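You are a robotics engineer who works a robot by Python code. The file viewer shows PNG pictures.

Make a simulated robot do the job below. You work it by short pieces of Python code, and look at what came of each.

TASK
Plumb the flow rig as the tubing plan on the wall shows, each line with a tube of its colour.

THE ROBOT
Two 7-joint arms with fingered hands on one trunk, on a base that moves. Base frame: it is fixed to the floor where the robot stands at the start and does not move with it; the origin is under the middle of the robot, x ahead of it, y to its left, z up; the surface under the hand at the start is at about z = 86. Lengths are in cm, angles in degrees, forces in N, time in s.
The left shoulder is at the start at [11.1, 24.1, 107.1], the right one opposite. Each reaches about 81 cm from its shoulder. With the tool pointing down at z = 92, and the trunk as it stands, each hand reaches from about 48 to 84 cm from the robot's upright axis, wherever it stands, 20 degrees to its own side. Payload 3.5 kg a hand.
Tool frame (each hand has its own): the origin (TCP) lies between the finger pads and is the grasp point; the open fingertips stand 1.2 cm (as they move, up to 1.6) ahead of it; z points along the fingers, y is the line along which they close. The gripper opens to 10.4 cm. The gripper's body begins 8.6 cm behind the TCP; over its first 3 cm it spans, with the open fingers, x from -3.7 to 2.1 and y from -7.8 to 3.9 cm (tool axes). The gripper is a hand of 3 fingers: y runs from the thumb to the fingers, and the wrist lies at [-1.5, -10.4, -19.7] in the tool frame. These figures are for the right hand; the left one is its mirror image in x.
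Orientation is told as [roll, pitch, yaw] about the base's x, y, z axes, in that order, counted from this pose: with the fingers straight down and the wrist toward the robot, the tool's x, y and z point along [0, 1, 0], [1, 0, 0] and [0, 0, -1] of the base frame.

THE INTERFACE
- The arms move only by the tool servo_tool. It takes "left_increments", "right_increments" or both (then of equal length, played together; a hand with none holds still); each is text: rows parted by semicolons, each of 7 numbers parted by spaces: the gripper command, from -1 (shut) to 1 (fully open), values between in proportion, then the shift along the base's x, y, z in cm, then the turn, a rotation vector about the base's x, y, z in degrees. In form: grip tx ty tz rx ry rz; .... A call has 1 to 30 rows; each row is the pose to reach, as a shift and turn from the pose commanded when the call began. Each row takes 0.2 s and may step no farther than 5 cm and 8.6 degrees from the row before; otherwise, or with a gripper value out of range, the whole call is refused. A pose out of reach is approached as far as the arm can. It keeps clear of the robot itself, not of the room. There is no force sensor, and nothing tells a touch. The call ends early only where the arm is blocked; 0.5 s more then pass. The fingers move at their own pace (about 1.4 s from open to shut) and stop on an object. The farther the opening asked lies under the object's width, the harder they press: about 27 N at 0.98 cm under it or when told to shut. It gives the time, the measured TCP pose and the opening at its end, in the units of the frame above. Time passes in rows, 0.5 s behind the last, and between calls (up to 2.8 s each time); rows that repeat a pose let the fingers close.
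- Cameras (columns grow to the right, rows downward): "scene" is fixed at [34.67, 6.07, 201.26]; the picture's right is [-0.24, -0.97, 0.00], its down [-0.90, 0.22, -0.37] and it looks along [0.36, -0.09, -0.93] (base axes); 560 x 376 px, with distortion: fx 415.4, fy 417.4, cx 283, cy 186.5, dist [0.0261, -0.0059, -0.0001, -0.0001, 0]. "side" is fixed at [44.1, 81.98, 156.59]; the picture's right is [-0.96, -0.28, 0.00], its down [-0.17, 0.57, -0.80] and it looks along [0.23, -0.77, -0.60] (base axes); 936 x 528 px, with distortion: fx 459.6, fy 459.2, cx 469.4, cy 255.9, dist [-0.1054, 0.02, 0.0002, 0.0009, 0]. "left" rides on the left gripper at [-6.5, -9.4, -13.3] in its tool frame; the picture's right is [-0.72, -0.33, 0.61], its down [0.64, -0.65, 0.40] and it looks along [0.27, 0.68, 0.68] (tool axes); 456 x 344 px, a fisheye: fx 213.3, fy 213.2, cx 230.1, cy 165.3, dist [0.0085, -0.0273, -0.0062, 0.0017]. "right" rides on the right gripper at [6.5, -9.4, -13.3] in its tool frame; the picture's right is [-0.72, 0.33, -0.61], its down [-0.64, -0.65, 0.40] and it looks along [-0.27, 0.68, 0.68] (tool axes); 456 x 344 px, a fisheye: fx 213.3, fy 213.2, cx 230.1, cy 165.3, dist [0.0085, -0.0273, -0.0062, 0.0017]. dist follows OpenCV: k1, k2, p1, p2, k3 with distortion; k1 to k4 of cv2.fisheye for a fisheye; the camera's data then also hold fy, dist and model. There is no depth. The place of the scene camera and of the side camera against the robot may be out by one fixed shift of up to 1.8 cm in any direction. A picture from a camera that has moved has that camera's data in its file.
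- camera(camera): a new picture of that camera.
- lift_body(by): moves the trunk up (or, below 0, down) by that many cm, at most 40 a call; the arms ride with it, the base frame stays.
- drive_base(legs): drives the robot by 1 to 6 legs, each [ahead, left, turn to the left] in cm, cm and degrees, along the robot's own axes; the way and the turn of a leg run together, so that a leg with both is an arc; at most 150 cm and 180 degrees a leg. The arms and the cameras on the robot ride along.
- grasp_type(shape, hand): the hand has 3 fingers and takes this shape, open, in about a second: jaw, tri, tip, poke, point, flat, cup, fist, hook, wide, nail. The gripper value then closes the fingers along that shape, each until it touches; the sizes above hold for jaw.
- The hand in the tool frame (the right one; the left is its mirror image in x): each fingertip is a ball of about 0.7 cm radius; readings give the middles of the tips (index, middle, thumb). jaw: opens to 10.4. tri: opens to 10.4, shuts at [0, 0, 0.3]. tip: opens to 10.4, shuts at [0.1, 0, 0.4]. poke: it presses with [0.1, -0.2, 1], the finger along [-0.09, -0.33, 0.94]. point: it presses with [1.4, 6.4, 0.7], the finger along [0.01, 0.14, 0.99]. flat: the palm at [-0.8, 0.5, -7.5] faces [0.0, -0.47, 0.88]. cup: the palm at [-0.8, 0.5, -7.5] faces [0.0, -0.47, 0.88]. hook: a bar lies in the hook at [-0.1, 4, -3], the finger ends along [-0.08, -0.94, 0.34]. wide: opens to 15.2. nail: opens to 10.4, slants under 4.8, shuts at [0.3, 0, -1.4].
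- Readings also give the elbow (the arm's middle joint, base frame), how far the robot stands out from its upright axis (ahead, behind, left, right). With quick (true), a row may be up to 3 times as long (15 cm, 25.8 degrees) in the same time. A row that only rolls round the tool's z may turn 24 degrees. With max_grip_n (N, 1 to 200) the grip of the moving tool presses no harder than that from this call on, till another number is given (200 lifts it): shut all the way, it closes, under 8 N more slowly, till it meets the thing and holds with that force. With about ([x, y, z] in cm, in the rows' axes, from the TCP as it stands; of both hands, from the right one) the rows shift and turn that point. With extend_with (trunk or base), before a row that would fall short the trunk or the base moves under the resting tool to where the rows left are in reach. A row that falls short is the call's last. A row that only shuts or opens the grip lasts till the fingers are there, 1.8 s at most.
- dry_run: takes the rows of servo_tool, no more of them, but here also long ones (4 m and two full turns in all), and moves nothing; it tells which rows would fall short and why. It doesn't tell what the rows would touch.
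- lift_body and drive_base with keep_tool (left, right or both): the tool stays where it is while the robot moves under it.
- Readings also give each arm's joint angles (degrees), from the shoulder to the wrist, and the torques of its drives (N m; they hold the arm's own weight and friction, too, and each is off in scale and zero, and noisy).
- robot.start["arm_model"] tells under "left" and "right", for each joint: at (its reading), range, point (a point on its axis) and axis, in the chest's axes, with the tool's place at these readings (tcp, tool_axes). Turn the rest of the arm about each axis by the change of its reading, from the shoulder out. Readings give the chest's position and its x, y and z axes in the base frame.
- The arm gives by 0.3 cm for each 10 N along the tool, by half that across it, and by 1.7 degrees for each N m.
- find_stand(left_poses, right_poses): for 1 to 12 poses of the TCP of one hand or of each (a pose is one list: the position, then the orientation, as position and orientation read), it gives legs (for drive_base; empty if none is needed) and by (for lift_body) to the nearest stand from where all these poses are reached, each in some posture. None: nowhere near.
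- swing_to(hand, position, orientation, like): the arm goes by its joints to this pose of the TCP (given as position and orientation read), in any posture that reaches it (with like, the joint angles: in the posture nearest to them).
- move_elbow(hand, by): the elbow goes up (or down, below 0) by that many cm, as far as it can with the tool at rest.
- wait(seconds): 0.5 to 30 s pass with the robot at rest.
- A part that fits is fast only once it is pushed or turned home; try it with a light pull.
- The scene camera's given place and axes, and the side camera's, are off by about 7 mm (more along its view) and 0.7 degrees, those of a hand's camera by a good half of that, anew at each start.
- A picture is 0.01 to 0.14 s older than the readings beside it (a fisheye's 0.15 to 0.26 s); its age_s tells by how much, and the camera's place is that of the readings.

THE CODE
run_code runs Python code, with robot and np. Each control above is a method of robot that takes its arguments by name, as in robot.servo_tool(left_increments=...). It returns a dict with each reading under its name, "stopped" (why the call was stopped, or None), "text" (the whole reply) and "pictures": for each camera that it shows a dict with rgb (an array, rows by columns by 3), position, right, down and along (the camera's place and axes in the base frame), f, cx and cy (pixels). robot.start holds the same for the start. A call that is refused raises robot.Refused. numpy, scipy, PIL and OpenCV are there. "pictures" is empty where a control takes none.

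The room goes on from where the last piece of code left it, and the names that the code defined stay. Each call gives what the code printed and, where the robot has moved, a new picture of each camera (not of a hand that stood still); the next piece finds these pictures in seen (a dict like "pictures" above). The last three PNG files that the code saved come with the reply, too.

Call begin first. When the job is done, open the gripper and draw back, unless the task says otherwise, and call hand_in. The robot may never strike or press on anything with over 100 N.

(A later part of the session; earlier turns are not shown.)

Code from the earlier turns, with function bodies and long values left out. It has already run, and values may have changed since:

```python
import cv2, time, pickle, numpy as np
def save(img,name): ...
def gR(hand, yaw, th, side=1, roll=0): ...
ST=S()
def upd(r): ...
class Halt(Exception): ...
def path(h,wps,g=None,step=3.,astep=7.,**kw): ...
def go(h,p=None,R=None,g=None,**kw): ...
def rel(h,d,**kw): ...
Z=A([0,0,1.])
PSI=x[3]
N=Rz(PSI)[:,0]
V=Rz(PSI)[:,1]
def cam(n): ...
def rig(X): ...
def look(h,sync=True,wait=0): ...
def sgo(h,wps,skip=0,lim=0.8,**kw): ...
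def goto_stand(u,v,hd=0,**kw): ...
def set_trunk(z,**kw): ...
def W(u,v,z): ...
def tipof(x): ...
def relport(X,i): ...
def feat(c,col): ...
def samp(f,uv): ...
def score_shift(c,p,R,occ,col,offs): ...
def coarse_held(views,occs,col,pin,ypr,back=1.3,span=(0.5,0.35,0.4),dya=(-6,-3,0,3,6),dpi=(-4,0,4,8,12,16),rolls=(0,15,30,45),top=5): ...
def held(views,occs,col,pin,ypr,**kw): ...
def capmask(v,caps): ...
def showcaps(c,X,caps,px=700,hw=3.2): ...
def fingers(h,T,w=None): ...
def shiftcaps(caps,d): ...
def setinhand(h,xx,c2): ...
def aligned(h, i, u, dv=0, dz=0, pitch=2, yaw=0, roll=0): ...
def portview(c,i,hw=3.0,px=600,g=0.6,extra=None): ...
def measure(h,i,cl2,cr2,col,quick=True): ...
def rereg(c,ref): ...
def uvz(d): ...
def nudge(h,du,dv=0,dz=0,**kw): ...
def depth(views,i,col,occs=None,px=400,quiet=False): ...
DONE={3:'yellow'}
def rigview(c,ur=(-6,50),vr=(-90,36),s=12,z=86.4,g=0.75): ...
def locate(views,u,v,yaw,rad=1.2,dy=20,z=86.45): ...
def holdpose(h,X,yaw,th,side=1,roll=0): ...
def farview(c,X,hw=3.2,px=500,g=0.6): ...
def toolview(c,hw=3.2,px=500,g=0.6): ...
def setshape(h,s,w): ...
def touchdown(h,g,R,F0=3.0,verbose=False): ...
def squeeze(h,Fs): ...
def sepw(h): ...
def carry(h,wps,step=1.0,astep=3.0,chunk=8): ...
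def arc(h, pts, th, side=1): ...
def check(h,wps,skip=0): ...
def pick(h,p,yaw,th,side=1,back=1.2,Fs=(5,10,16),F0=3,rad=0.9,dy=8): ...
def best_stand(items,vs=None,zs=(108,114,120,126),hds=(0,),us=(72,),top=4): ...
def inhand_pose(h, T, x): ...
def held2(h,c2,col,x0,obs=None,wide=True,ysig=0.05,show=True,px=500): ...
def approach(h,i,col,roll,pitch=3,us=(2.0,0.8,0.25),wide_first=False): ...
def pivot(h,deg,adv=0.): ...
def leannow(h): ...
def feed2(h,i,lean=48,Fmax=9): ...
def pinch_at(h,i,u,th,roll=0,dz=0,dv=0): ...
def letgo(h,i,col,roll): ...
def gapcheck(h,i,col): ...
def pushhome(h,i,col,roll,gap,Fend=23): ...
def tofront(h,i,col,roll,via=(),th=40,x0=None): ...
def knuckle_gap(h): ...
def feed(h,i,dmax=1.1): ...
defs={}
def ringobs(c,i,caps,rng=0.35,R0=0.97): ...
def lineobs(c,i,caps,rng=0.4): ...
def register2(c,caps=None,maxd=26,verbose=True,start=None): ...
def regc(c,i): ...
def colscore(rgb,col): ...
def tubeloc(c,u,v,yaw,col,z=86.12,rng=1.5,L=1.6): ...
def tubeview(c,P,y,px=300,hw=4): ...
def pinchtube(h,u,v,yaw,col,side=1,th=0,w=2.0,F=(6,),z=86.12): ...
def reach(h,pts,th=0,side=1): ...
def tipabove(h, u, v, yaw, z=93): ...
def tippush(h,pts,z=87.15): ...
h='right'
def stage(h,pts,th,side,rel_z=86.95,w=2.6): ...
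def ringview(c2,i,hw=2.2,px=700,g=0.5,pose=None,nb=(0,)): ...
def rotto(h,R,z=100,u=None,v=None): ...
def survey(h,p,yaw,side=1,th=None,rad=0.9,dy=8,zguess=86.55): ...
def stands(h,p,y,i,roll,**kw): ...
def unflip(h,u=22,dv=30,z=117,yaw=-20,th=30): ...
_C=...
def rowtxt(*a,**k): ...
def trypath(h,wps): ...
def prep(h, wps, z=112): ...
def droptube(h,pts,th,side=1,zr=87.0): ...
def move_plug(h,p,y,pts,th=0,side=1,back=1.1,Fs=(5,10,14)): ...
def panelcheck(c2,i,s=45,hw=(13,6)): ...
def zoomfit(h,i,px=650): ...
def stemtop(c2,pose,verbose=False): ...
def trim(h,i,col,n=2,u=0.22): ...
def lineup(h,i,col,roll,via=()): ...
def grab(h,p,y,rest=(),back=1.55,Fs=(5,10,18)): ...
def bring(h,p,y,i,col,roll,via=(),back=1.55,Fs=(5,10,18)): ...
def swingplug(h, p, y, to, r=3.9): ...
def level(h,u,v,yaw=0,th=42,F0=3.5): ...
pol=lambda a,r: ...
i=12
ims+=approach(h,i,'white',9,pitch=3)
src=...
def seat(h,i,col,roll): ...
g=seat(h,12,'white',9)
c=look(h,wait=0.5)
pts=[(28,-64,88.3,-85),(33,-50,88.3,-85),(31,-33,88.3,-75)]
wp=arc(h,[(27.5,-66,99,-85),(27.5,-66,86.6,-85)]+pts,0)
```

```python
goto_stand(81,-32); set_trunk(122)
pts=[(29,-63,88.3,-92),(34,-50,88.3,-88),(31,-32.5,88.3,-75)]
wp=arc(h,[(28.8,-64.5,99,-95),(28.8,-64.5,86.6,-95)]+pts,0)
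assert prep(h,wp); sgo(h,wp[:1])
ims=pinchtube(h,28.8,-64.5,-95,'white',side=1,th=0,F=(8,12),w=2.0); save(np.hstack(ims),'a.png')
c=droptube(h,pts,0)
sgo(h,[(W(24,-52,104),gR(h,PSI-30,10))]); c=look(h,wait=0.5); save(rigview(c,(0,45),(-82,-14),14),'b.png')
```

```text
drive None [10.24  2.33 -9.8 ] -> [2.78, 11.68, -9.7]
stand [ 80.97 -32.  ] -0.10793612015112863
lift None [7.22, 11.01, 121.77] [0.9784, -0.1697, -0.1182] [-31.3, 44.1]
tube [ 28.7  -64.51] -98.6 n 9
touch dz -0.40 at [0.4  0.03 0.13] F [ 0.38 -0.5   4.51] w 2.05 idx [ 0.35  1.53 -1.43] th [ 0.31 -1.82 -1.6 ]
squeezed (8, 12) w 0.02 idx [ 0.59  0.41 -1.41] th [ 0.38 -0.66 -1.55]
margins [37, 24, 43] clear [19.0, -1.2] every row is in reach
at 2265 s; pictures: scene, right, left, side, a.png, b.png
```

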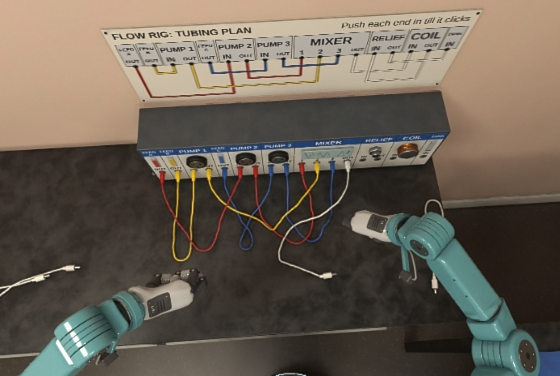

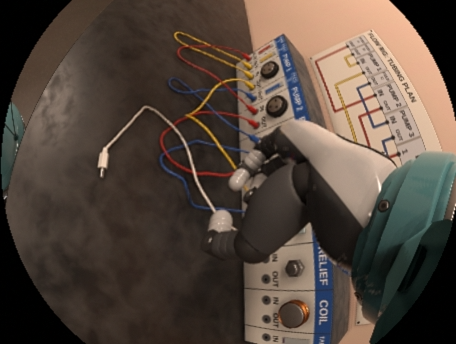

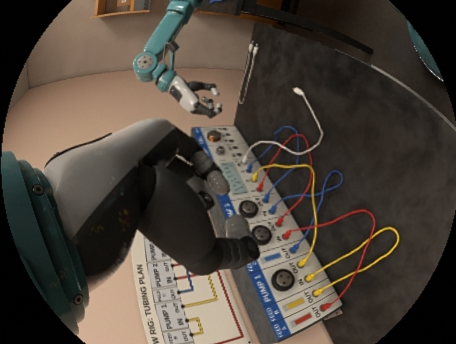

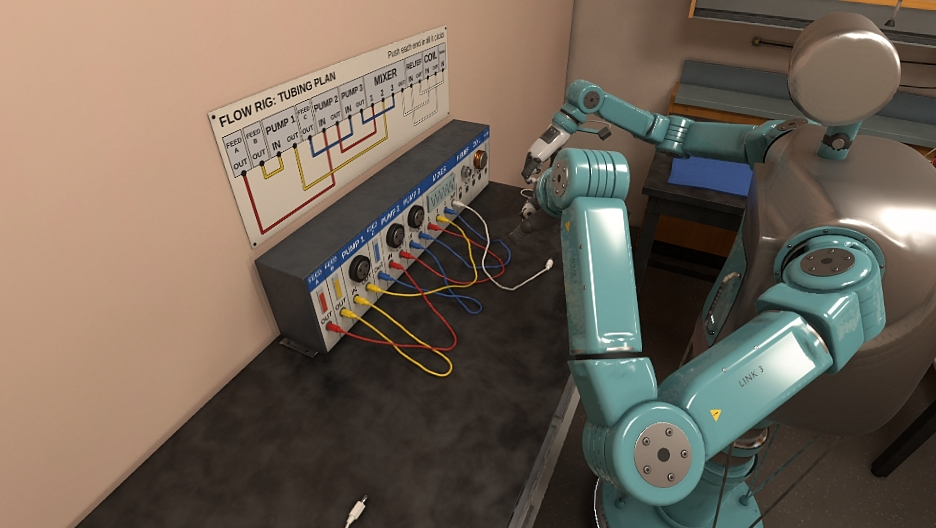

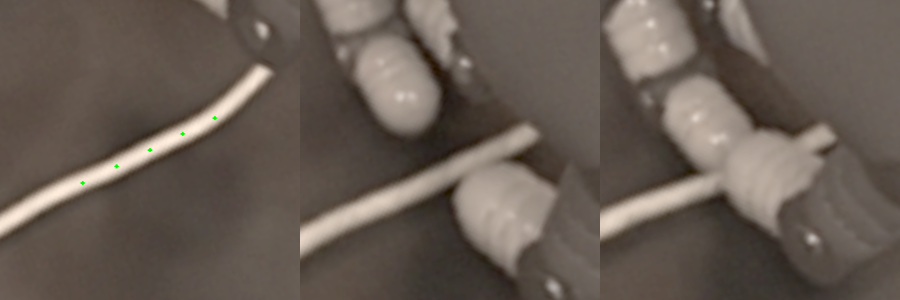

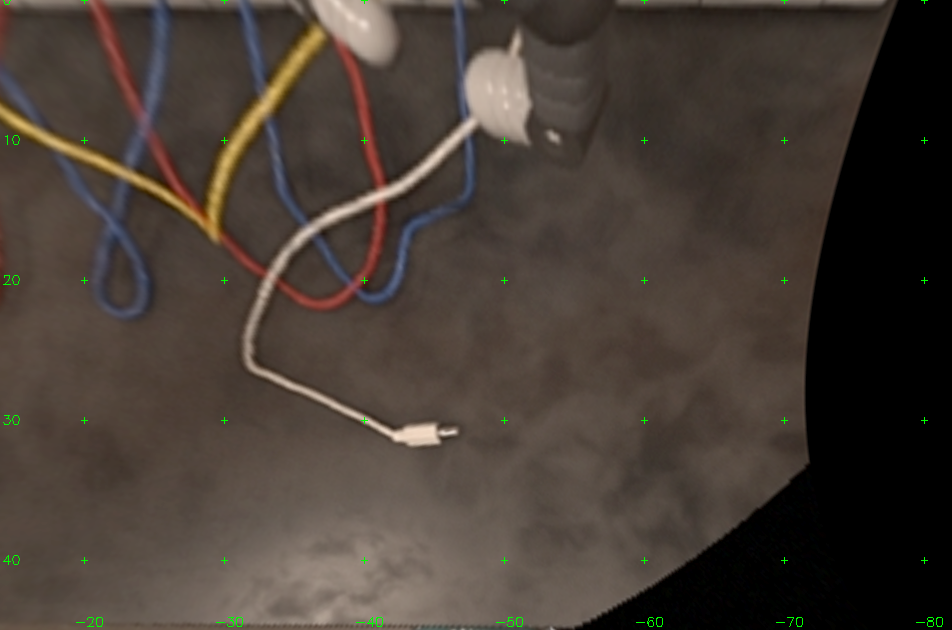

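```python
goto_stand(72,-46)
pts=[(16.2,-74.2,90,0),(21,-72.5,97,0),(27,-71,107,0),(29,-70,114,0),(28,-68,120,-10)]
P_=[(19,-60,120,-20,10),(12,-59,119.5,-20,15),(12.5,-59,116,-20,15),(15.5,-59.5,112,0,15),(19,-60,108.5,25,15),(27,-60.5,104.5,45,8),(34,-60.5,97,50,0),(38,-60.5,88.5,50,0)]
wp=arc(h,[(16,-74.4,99,0),(16,-74.4,86.6,0)]+pts+P_,0)
assert prep(h,wp); sgo(h,wp[:1])
ims=pinchtube(h,16.2,-74.35,0,'white',side=1,th=0,F=(8,12),w=1.8); save(np.hstack(ims),'a.png')
w1=arc(h,pts,0); assert check(h,w1); path(h,w1,step=0.8,astep=4); upd(robot.wait(seconds=1.5))
cl=cam('left'); save(farview(cl,W(28,-68,102),22,500),'b.png')
```

```text
drive None [ 2.75 11.72 -9.7 ] -> [9.49, -3.48, -10.0]
stand [ 71.83 -45.83] -0.40793612015112934
tube [ 16.2  -74.07] -3.5 n 9
touch dz -0.50 at [-0.11 -0.1   0.17] F [-0.5   0.24  4.83] w 1.78 idx [ 0.28  1.64 -1.42] th [ 0.37 -1.68 -1.42]
squeezed (8, 12) w 0.00 idx [ 0.76  0.39 -1.33] th [ 0.49 -0.88 -1.48]
margins [31, 44, 41, 36, 36] clear [32.6, -0.4] every row is in reach
at 2295 s; pictures: scene, right, left, side, a.png, b.png
```

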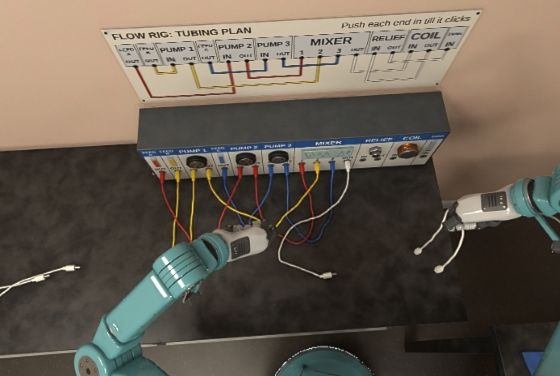

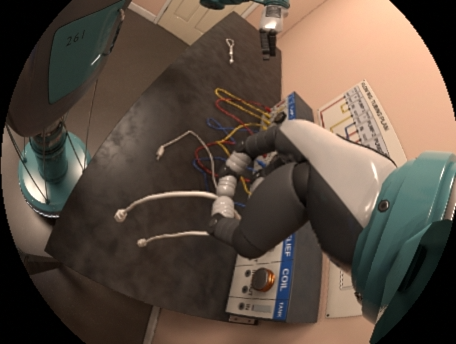

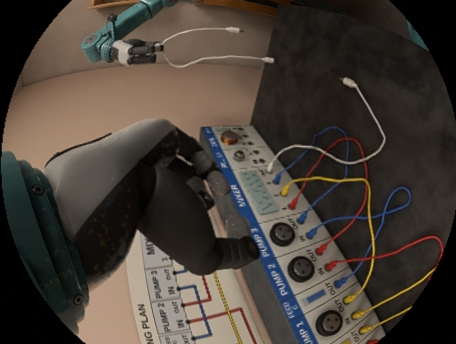

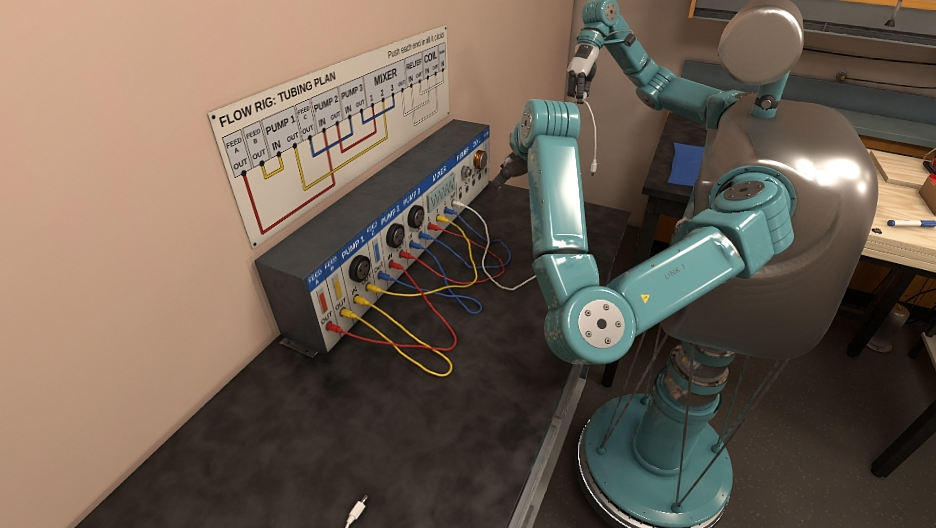

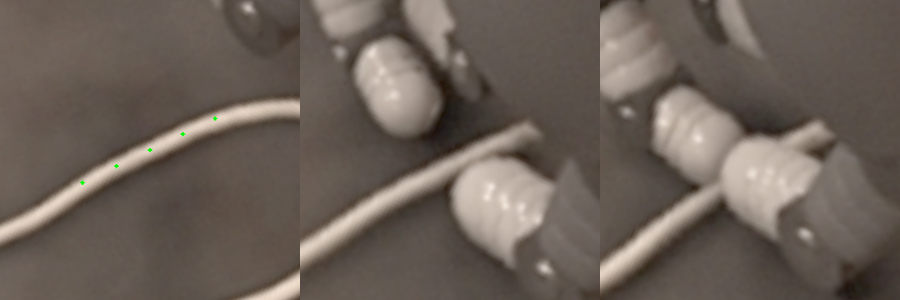

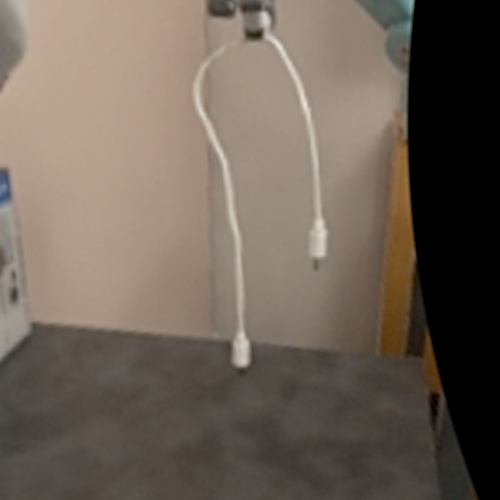

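```python
c=droptube(h,P_,0)
sgo(h,[(W(25,-66,103),gR(h,PSI-10,10))]); c=look(h,wait=0.5); save(rigview(c,(0,45),(-82,-34),14),'b.png')
```

```text
margins [49, 52, 53, 49, 39, 33, 39, 39] clear [25.6, 0.1] every row is in reach
at 2321 s; pictures: scene, right, side, b.png
```

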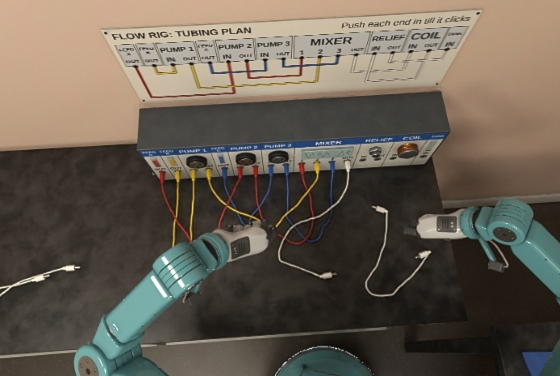

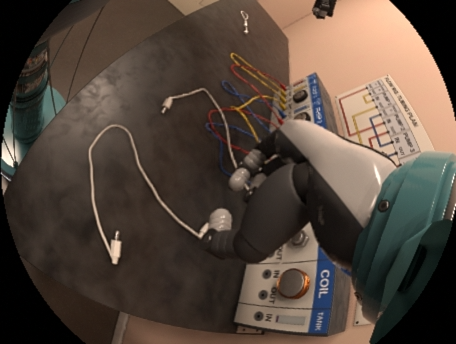

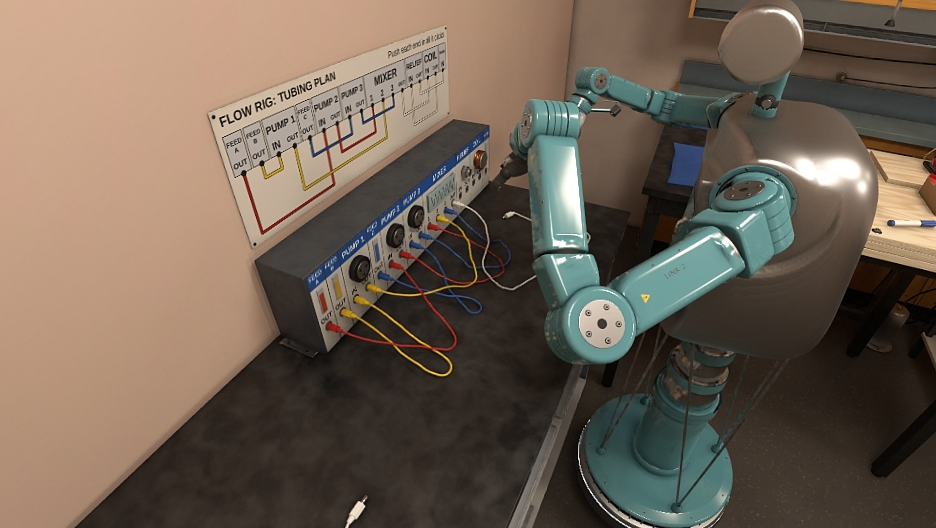

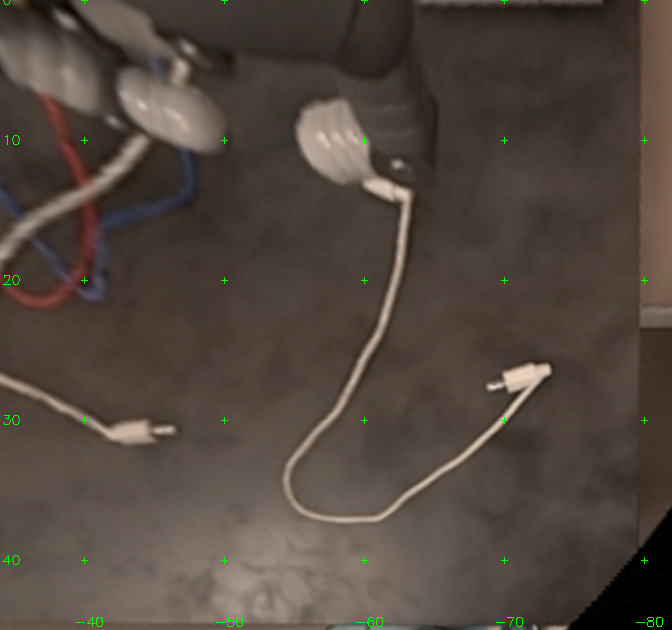

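```python
set_trunk(117); goto_stand(72,-42)
c=tipabove(h,14,-59,90); p,y=locate([c],12.6,-60.2,65,rad=1.5)
ball=swingplug(h,p,y,5); print(np.round(ball,1))
ims=tippush(h,[(a,b+0.75) for a,b in ball],z=87.05); rel(h,-1*V+3*Z-2*N); c=look(h,wait=0.5); save(np.hstack(ims),'a.png'); save(rigview(c,(2,34),(-78,-44),14),'b.png')
```

```text
lift None [14.95, -4.53, 116.97] [0.9726, -0.1703, -0.1582] [-26.4, 49.0]
drive None [  9.5   -3.53 -10.  ] -> [9.65, 0.54, -10.0]
stand [ 72.34 -41.84] -0.40793612015112934
plug [ 12.79 -60.26] 65.2 [7.13, 64.4, 67.5]
[[ 14.1 -58.9]
 [ 13.2 -59.1]
 [ 12.  -59.7]
 [ 11.1 -60.7]
 [ 10.5 -61.9]]
at 2343 s; pictures: scene, right, left, side, a.png, b.png
```

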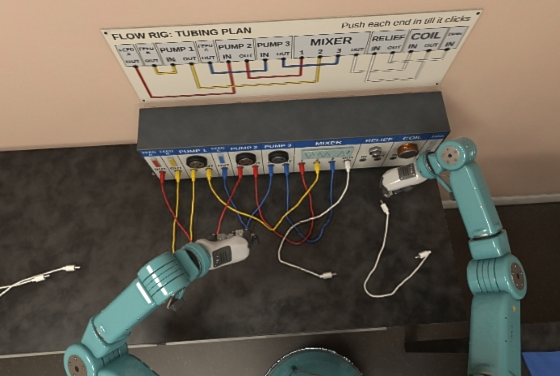

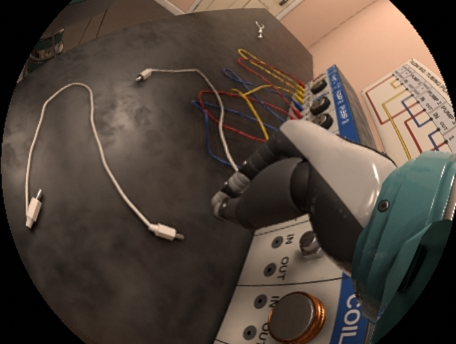

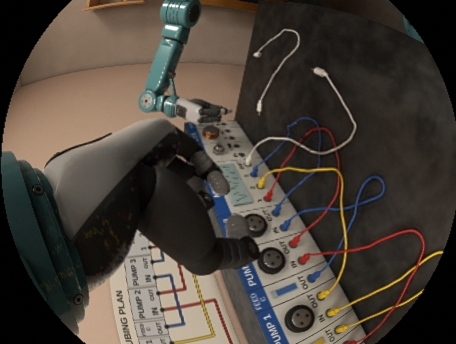

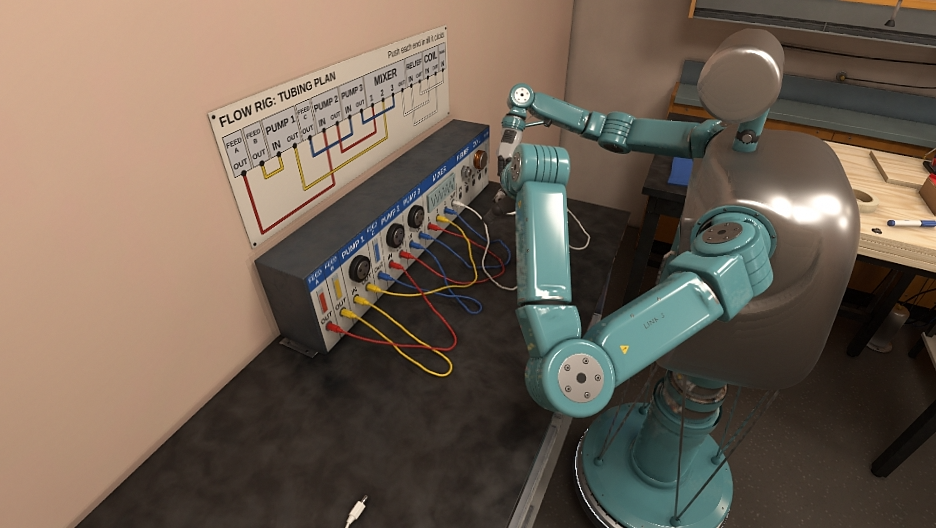

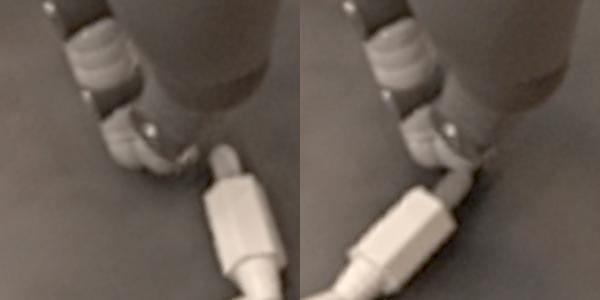

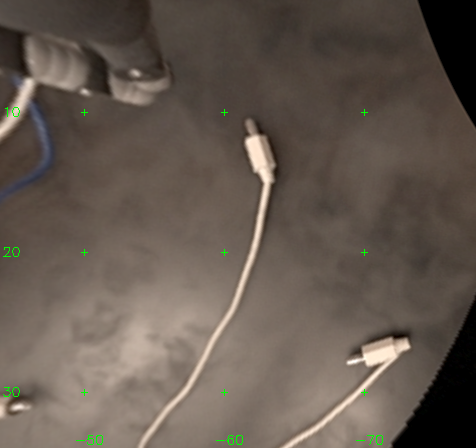

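```python
p,y=locate([c],11.8,-62.2,17)
go(h,W(16,-62,99),gR(h,PSI+10,25))
bring(h,p,y,13,'white',9,via=[holdpose(h,W(12,-60,91.5),PSI+5,42,1,3)]); save(zoomfit(h,13,450),'c.png')
```

```text
plug [ 11.93 -62.22] 18.2 [7.44, 64.9, 71.0]
  elbow right -> 106.55 
survey [ 65.9  -29.7   86.49   8.55   3.81] moved [ 0.08 -0.08 -0.06] inl 148 192
touch dz -0.00 at [-0.19 -0.02  0.06] F [-0.34 -0.32  3.09] w 2.40 idx [ 0.19  2.01 -1.31] th [ 0.16 -1.95 -1.47]
squeezed (5, 10, 18) w 0.87 idx [ 0.28  1.16 -1.48] th [ 0.23 -1.33 -1.48]
margins [47, 56] clear [33.5, 2.7] every row is in reach

inhand [ 1.46 -0.2  -0.14 -0.74 30.18  8.66] scores [13.8 13.3 13.1 12.7 12. ] inl 18 34 tip(tool) [-2.24 -0.24  0.15] sd [0.09 0.03 0.14]
w 0.75 idx [ 0.37  1.03 -1.39] th [ 0.3  -1.36 -1.51] tip [ 4.7  -0.45  0.7 ] ports 3
 u 2.0 tip [ 2.18  0.18 -0.29] ports 3 shift [ 0.   -0.06 -0.12] x [ 1.46 -0.2  -0.19  0.04 32.46  9.05]
 u 0.8 tip [ 0.91  0.06 -0.29] ports 4 shift [ 0.09  0.05 -0.08] x [ 1.42 -0.2  -0.22  0.42 35.27 11.07]
 u 0.25 tip [0.19 0.04 0.08] ports 5 shift [-0.03  0.03 -0.03] x [ 1.4  -0.2  -0.19  1.55 34.93  8.54]
  fix tip [ 0.17 -0.07  0.01] ports 4
   stem edge [-0.02  0.01  0.   -0.02] e [-0.06  0.49  0.87]
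  trim tip [ 0.17 -0.07  0.  ]
knuckle 1.29 lean 38 [72.8, 29.6, -59.4, 60.9, 99.3, -44.8, -91.3]
at 2374 s; pictures: scene, right, side, b.png, a.png, c.png
```

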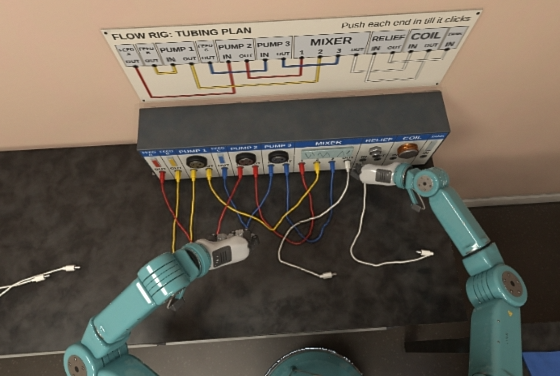

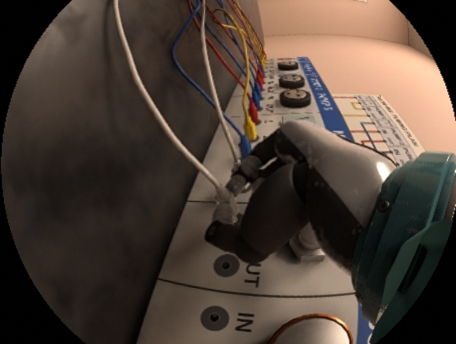

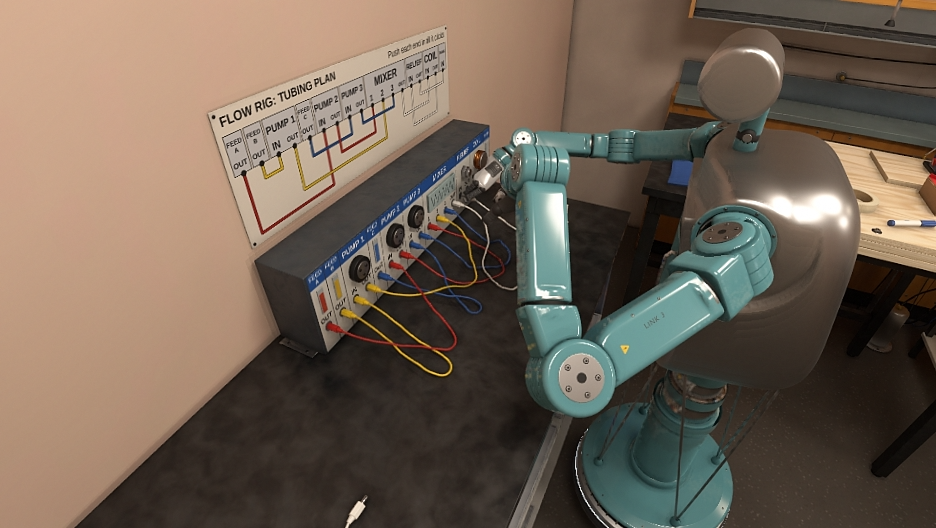

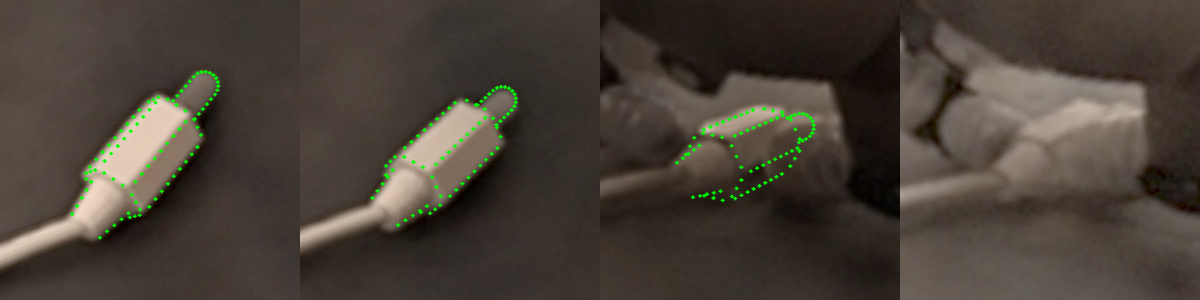

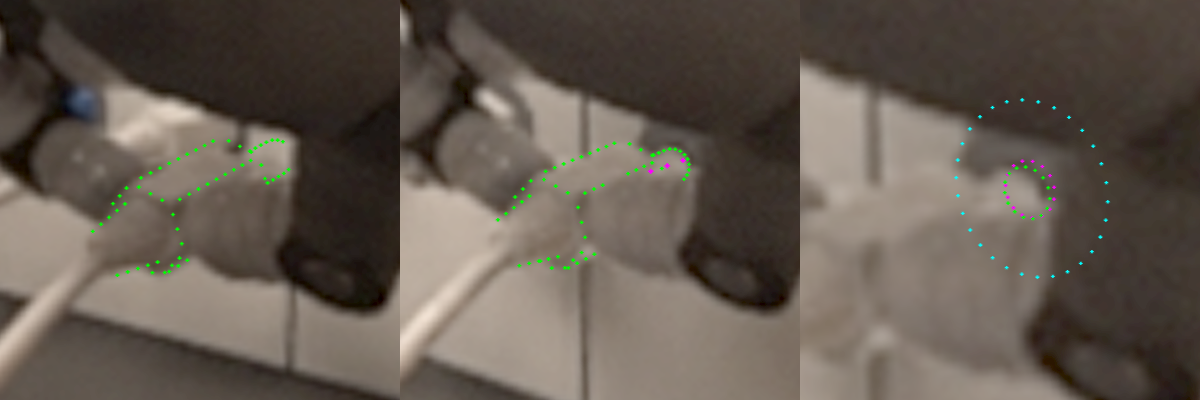

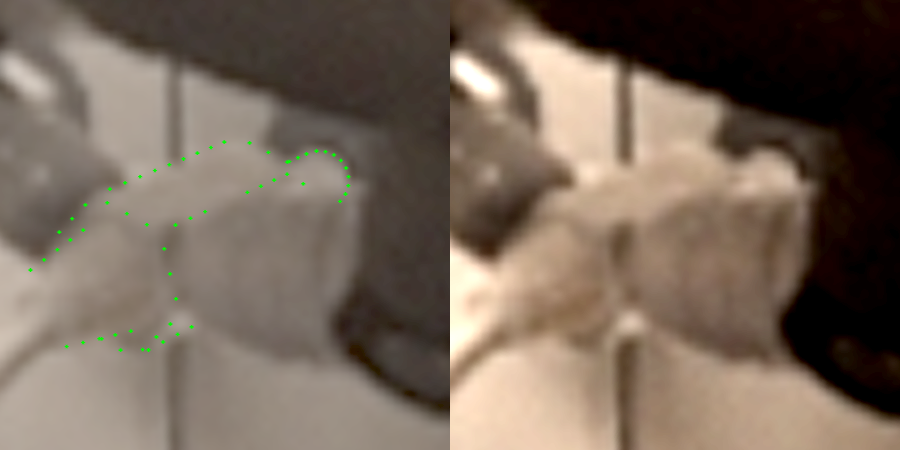

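```python
g=seat(h,13,'white',9); print(g,DONE)
nudge(h,-6,0,5); sgo(h,[(W(22,-64,103),gR(h,PSI-20,12))]); c=look(h,wait=0.5); save(rigview(c,(0,45),(-82,-28),14),'b.png')
```

```text
feed [(0.15, -0.0), (0.49, 1.2), (0.5, 3.0), (0.61, 4.5), (0.96, 4.5), (0.98, 6.8), (0.91, 10.5)] F [-10.46   0.56  -1.23] m [1.06 0.11 0.09] lean 43 w 0.76 idx [ 0.42  1.01 -1.38] th [ 0.38 -1.43 -1.49] True
port 14 gap 0.74 roll 36 score 8 [0.62, 0.66, 0.58]
  push w 0.58 [(0.21, 0.3), (0.44, -0.1), (0.69, 0.1), (0.72, 2.6), (0.72, 7.8), (0.95, 8.3), (1.01, 10.9), (1.17, 15.4), (1.48, 12.0), (1.5, 14.6), (1.61, 22.0), (1.65, 26.9)] F [-26.92  -3.37   3.06] w 0.86 idx [ 0.41  0.89 -1.47] th [ 0.56 -1.24 -1.59]
port 14 gap 0.10 roll 24 score 13 [0.08, 0.02, 0.02]
0.09999999999999981 {3: 'yellow', 2: 'yellow', 1: 'yellow', 0: 'red', 4: 'blue', 5: 'red', 6: 'red', 7: 'blue', 8: 'blue', 9: 'red', 10: 'yellow', 11: 'blue', 12: 'white', 13: 'white'}
at 2411 s; pictures: scene, right, side, a.png, b.png
```

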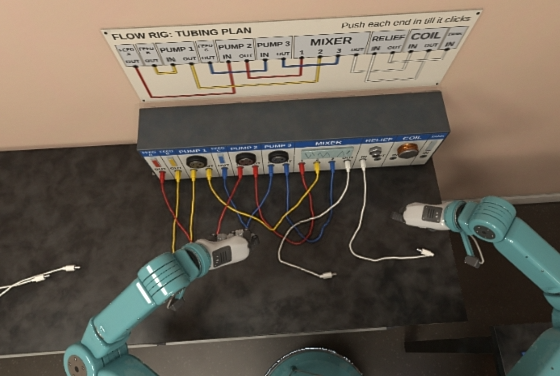

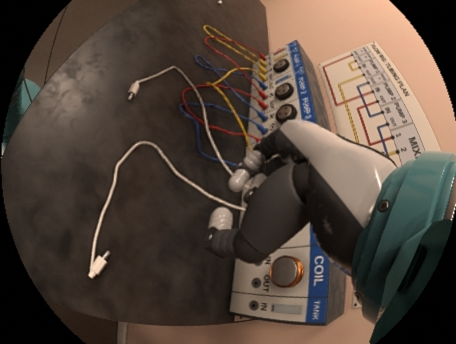

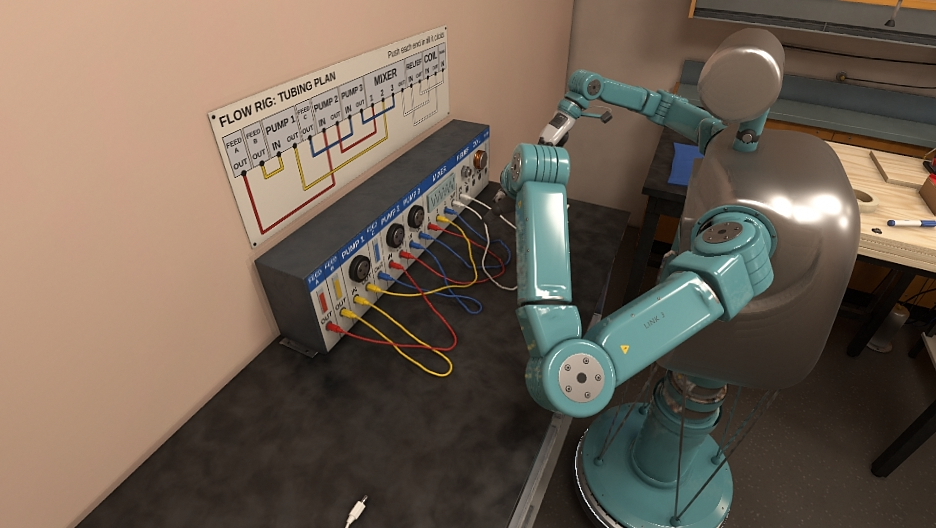

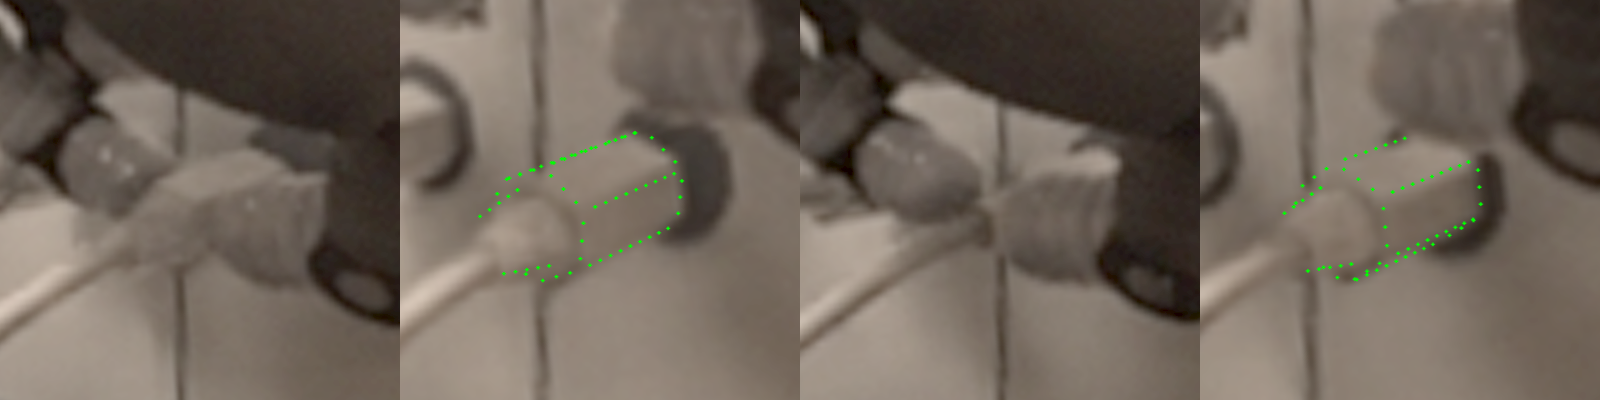

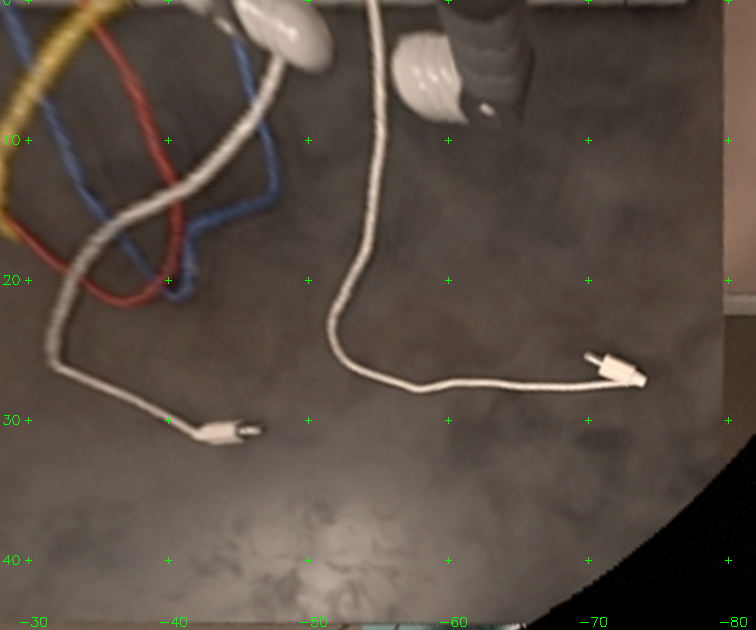

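```python
import glob,re,os
fs=sorted(glob.glob('/workdir/runs/start0/lib*.py'),key=lambda s:int(re.findall(r'lib(\d+)',s)[0]))
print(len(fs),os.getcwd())
defs={}
for f in fs:
    t=open(f).read()
    for m in re.finditer(r'^def (\w+)\(.*?(?=^\S|\Z)',t.replace('\n)','\n )'),flags=re.S|re.M):
        pass
    import ast
    try:
        tr=ast.parse(t)
    except Exception as e:
        print(f,e); continue
    for n in tr.body:
        if isinstance(n,ast.FunctionDef):
            defs[n.name]=(os.path.basename(f),ast.get_source_segment(t,n))
def src(*ns):
    for n in ns:
        print('#',defs[n][0]); print(defs[n][1])
src('sgo','look','locate','stands','goto_stand','set_trunk','bring','grab','lineup','seat','nudge','arc','prep','pinchtube','droptube','holdpose','carry')
```

```text
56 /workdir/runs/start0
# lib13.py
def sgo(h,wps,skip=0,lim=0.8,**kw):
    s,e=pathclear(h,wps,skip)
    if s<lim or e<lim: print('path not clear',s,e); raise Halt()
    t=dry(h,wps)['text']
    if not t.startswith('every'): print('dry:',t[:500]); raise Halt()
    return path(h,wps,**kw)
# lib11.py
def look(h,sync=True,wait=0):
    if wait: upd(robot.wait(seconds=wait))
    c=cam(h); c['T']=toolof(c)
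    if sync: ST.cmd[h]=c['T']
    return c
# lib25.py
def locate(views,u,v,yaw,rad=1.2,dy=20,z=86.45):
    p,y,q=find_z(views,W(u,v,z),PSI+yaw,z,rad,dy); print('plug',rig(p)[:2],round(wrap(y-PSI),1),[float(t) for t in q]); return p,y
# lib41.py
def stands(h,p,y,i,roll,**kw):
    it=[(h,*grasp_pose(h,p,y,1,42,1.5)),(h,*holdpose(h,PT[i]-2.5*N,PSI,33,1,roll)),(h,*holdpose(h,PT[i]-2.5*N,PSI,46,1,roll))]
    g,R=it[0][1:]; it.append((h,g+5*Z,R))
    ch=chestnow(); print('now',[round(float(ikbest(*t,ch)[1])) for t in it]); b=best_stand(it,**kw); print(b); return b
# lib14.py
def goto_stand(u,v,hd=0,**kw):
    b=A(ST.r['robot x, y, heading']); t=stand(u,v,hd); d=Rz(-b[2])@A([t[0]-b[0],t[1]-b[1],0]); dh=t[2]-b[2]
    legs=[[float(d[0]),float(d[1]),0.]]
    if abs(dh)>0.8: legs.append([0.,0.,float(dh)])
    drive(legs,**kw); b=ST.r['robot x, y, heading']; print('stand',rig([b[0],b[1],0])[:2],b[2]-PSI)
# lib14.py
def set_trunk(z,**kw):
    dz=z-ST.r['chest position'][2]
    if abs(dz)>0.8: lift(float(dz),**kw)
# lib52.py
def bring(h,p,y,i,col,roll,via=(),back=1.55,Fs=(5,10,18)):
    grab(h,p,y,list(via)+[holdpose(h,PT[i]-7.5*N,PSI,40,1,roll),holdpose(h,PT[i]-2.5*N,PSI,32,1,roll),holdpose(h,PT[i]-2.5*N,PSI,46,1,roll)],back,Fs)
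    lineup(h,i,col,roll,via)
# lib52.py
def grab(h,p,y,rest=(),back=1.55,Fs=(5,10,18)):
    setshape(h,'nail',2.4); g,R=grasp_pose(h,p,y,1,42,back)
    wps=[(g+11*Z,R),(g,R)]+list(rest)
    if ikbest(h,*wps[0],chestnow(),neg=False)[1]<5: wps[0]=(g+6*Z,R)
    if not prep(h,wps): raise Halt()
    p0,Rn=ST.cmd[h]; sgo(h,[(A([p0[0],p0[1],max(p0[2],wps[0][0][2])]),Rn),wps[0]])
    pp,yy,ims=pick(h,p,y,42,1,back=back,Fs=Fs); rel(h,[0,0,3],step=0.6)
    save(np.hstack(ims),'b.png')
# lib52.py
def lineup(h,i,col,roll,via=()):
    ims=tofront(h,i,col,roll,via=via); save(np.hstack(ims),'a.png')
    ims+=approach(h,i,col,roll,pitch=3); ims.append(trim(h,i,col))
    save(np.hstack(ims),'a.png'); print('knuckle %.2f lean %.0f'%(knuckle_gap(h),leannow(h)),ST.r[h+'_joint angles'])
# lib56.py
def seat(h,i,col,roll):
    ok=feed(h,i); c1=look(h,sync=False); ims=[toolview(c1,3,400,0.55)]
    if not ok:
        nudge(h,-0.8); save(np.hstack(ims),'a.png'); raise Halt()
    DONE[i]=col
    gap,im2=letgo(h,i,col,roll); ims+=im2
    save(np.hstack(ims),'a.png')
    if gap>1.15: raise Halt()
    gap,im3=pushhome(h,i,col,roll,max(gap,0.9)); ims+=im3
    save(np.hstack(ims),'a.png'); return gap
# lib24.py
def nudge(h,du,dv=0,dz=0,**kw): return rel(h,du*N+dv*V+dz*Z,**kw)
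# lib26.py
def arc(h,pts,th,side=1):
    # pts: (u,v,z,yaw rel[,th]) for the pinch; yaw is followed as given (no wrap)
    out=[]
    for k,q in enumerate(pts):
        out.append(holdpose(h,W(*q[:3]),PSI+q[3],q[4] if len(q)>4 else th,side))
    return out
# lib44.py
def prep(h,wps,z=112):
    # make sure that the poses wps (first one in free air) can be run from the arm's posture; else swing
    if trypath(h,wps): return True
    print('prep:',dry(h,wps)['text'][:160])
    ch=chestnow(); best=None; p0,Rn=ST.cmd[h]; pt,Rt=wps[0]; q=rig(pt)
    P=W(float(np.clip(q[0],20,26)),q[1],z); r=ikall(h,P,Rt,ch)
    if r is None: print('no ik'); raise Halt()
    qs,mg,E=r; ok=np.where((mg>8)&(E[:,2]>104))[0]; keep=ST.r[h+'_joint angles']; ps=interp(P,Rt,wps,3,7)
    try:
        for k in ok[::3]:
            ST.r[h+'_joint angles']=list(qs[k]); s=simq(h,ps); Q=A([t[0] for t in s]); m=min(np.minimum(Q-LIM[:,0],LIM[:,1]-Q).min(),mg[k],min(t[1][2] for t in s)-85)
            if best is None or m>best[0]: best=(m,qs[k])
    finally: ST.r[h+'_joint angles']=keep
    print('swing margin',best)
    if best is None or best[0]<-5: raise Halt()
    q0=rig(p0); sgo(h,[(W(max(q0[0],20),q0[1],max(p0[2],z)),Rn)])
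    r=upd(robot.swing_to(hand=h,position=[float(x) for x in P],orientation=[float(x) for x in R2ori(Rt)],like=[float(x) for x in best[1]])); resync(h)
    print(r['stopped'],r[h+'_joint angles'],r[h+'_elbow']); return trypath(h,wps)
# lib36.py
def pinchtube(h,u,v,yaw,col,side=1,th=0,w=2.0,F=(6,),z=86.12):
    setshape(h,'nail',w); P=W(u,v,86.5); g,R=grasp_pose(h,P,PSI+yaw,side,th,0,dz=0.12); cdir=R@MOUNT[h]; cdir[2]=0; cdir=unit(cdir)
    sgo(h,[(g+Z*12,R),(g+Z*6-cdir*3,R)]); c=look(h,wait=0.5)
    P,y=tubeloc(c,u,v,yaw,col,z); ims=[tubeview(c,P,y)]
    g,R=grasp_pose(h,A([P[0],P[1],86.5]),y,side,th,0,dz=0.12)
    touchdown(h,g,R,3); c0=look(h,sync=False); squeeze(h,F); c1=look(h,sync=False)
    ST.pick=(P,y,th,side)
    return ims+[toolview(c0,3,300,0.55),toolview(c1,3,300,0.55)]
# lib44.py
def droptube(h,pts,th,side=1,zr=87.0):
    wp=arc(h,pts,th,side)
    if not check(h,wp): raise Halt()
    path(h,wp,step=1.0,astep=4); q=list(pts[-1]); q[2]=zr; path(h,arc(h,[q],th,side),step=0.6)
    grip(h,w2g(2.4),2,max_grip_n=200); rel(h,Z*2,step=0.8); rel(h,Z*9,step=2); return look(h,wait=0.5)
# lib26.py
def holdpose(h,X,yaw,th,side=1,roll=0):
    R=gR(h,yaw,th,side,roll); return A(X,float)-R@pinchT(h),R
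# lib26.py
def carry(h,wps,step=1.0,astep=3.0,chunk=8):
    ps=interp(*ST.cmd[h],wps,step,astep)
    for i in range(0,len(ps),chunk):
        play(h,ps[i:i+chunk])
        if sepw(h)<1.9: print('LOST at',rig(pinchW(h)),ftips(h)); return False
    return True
at 2411 s; pictures: none, as the robot has not moved
```

```python
h='right'
c=look(h); save(rigview(c,(0,45),(-82,-28),14),'b.png')
cs=cam('scene'); save(rigview(cs,(-6,50),(-90,60),8),'a.png')
print(rig(ST.cmd[h][0]), ST.r['chest position'], ST.r['robot x, y, heading'])
src('feed','letgo','pushhome','trim','approach','tofront','pick','tubeloc','swingplug','tippush','tipabove')
```

```text
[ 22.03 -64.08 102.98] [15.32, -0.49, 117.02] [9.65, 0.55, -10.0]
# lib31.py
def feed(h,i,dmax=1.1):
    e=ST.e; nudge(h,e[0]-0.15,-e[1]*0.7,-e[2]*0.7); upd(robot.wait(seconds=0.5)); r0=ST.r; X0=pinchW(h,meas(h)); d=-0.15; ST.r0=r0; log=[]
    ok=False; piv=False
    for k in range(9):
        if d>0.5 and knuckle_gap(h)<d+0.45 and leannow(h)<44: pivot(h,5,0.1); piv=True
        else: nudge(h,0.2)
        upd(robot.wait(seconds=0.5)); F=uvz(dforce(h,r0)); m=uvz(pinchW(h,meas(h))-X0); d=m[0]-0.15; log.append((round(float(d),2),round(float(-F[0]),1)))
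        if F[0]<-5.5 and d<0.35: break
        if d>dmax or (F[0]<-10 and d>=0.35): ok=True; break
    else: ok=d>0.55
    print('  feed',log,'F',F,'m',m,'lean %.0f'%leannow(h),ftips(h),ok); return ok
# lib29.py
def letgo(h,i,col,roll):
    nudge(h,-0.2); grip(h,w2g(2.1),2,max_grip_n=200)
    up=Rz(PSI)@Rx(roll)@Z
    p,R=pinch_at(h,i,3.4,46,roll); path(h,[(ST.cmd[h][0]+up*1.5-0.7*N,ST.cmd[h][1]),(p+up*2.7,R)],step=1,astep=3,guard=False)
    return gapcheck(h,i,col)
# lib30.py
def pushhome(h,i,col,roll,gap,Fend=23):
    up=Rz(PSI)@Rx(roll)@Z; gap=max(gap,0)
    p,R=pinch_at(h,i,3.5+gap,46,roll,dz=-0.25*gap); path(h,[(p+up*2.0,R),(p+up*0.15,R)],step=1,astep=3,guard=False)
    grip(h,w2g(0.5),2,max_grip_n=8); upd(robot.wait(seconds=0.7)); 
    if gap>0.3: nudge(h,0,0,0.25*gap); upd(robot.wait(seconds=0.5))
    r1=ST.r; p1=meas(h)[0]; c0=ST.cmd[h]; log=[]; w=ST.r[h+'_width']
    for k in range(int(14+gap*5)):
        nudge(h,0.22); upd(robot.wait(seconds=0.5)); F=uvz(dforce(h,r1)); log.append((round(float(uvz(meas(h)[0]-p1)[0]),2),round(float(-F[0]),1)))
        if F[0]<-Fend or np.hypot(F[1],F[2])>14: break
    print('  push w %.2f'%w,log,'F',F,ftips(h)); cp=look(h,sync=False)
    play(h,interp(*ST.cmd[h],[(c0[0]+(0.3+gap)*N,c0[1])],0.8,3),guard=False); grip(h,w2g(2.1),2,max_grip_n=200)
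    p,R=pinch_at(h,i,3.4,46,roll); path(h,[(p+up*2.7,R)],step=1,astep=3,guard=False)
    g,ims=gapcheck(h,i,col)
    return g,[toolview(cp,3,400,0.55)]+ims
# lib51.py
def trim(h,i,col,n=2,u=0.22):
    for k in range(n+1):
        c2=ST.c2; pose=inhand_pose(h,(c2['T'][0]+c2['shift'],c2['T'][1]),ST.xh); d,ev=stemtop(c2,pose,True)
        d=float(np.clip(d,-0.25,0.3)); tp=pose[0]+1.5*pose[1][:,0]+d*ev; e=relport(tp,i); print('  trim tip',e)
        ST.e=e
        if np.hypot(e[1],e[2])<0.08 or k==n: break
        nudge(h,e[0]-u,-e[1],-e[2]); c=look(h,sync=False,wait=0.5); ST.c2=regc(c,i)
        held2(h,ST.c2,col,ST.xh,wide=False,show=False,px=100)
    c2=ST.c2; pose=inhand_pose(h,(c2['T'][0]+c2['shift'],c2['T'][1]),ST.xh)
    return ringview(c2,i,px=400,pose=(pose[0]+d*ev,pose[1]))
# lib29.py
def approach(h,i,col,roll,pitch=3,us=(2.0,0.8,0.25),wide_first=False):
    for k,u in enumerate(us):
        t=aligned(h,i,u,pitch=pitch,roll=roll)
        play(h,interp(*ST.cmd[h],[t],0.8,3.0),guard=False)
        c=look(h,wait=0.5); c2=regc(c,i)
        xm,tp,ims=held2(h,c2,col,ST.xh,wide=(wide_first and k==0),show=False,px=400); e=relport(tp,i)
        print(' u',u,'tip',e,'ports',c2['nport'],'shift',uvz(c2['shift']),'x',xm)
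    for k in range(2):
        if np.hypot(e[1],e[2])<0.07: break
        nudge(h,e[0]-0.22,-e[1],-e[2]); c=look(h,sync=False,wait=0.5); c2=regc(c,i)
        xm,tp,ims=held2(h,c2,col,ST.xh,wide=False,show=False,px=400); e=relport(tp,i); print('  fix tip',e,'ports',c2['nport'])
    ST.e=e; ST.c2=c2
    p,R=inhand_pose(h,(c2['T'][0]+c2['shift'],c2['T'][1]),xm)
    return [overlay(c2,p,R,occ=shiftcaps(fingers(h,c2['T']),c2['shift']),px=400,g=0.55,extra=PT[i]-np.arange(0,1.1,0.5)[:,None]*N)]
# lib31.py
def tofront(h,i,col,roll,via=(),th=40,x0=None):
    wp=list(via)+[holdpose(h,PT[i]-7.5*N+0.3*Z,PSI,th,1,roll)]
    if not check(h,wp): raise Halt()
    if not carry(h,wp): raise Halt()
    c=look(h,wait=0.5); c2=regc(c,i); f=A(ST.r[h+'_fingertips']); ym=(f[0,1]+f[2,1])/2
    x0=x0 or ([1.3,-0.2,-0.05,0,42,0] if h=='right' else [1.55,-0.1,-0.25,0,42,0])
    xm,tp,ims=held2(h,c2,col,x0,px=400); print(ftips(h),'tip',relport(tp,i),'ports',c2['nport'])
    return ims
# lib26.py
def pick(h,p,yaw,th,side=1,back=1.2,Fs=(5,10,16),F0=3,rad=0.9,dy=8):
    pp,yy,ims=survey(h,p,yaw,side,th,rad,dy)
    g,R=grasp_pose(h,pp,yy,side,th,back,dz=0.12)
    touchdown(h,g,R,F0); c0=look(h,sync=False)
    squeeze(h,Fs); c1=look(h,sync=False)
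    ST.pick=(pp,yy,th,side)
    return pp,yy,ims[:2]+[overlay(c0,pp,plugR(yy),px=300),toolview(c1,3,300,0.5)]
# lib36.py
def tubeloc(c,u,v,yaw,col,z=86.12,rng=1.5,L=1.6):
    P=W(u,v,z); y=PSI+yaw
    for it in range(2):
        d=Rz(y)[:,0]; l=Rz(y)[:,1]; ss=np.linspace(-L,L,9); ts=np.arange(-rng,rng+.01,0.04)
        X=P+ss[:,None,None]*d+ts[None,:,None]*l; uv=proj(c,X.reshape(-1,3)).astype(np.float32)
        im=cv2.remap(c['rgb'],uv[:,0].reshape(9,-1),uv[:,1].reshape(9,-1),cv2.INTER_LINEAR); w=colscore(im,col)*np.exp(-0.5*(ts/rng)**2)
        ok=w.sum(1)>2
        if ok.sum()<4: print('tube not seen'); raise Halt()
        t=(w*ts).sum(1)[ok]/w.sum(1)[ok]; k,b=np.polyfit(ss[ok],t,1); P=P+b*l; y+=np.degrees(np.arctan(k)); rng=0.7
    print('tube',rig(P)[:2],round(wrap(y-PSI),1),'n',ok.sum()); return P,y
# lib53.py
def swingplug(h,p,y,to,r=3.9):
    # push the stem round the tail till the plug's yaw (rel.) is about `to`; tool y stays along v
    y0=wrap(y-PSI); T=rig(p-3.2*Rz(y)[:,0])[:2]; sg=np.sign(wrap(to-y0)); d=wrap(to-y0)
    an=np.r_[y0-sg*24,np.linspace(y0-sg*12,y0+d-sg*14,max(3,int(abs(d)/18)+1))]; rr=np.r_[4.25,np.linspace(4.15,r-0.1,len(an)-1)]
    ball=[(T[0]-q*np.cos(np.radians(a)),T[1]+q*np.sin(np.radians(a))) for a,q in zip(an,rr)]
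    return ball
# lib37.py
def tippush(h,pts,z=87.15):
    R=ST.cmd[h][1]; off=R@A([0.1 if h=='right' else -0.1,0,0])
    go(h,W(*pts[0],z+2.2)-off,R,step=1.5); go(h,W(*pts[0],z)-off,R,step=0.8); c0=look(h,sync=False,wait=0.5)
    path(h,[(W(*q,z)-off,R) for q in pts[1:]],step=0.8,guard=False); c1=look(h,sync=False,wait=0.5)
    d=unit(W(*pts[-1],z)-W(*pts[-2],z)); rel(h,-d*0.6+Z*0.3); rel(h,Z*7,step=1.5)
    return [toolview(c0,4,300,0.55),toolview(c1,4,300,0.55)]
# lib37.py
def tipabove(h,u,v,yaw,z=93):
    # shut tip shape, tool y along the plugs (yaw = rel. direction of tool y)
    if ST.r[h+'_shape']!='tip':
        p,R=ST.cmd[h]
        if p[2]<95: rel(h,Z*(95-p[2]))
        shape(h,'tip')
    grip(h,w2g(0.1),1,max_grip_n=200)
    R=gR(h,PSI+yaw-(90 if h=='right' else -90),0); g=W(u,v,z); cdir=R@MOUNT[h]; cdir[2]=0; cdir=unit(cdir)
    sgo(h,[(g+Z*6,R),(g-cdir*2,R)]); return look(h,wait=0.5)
at 2411 s; pictures: b.png, a.png
```

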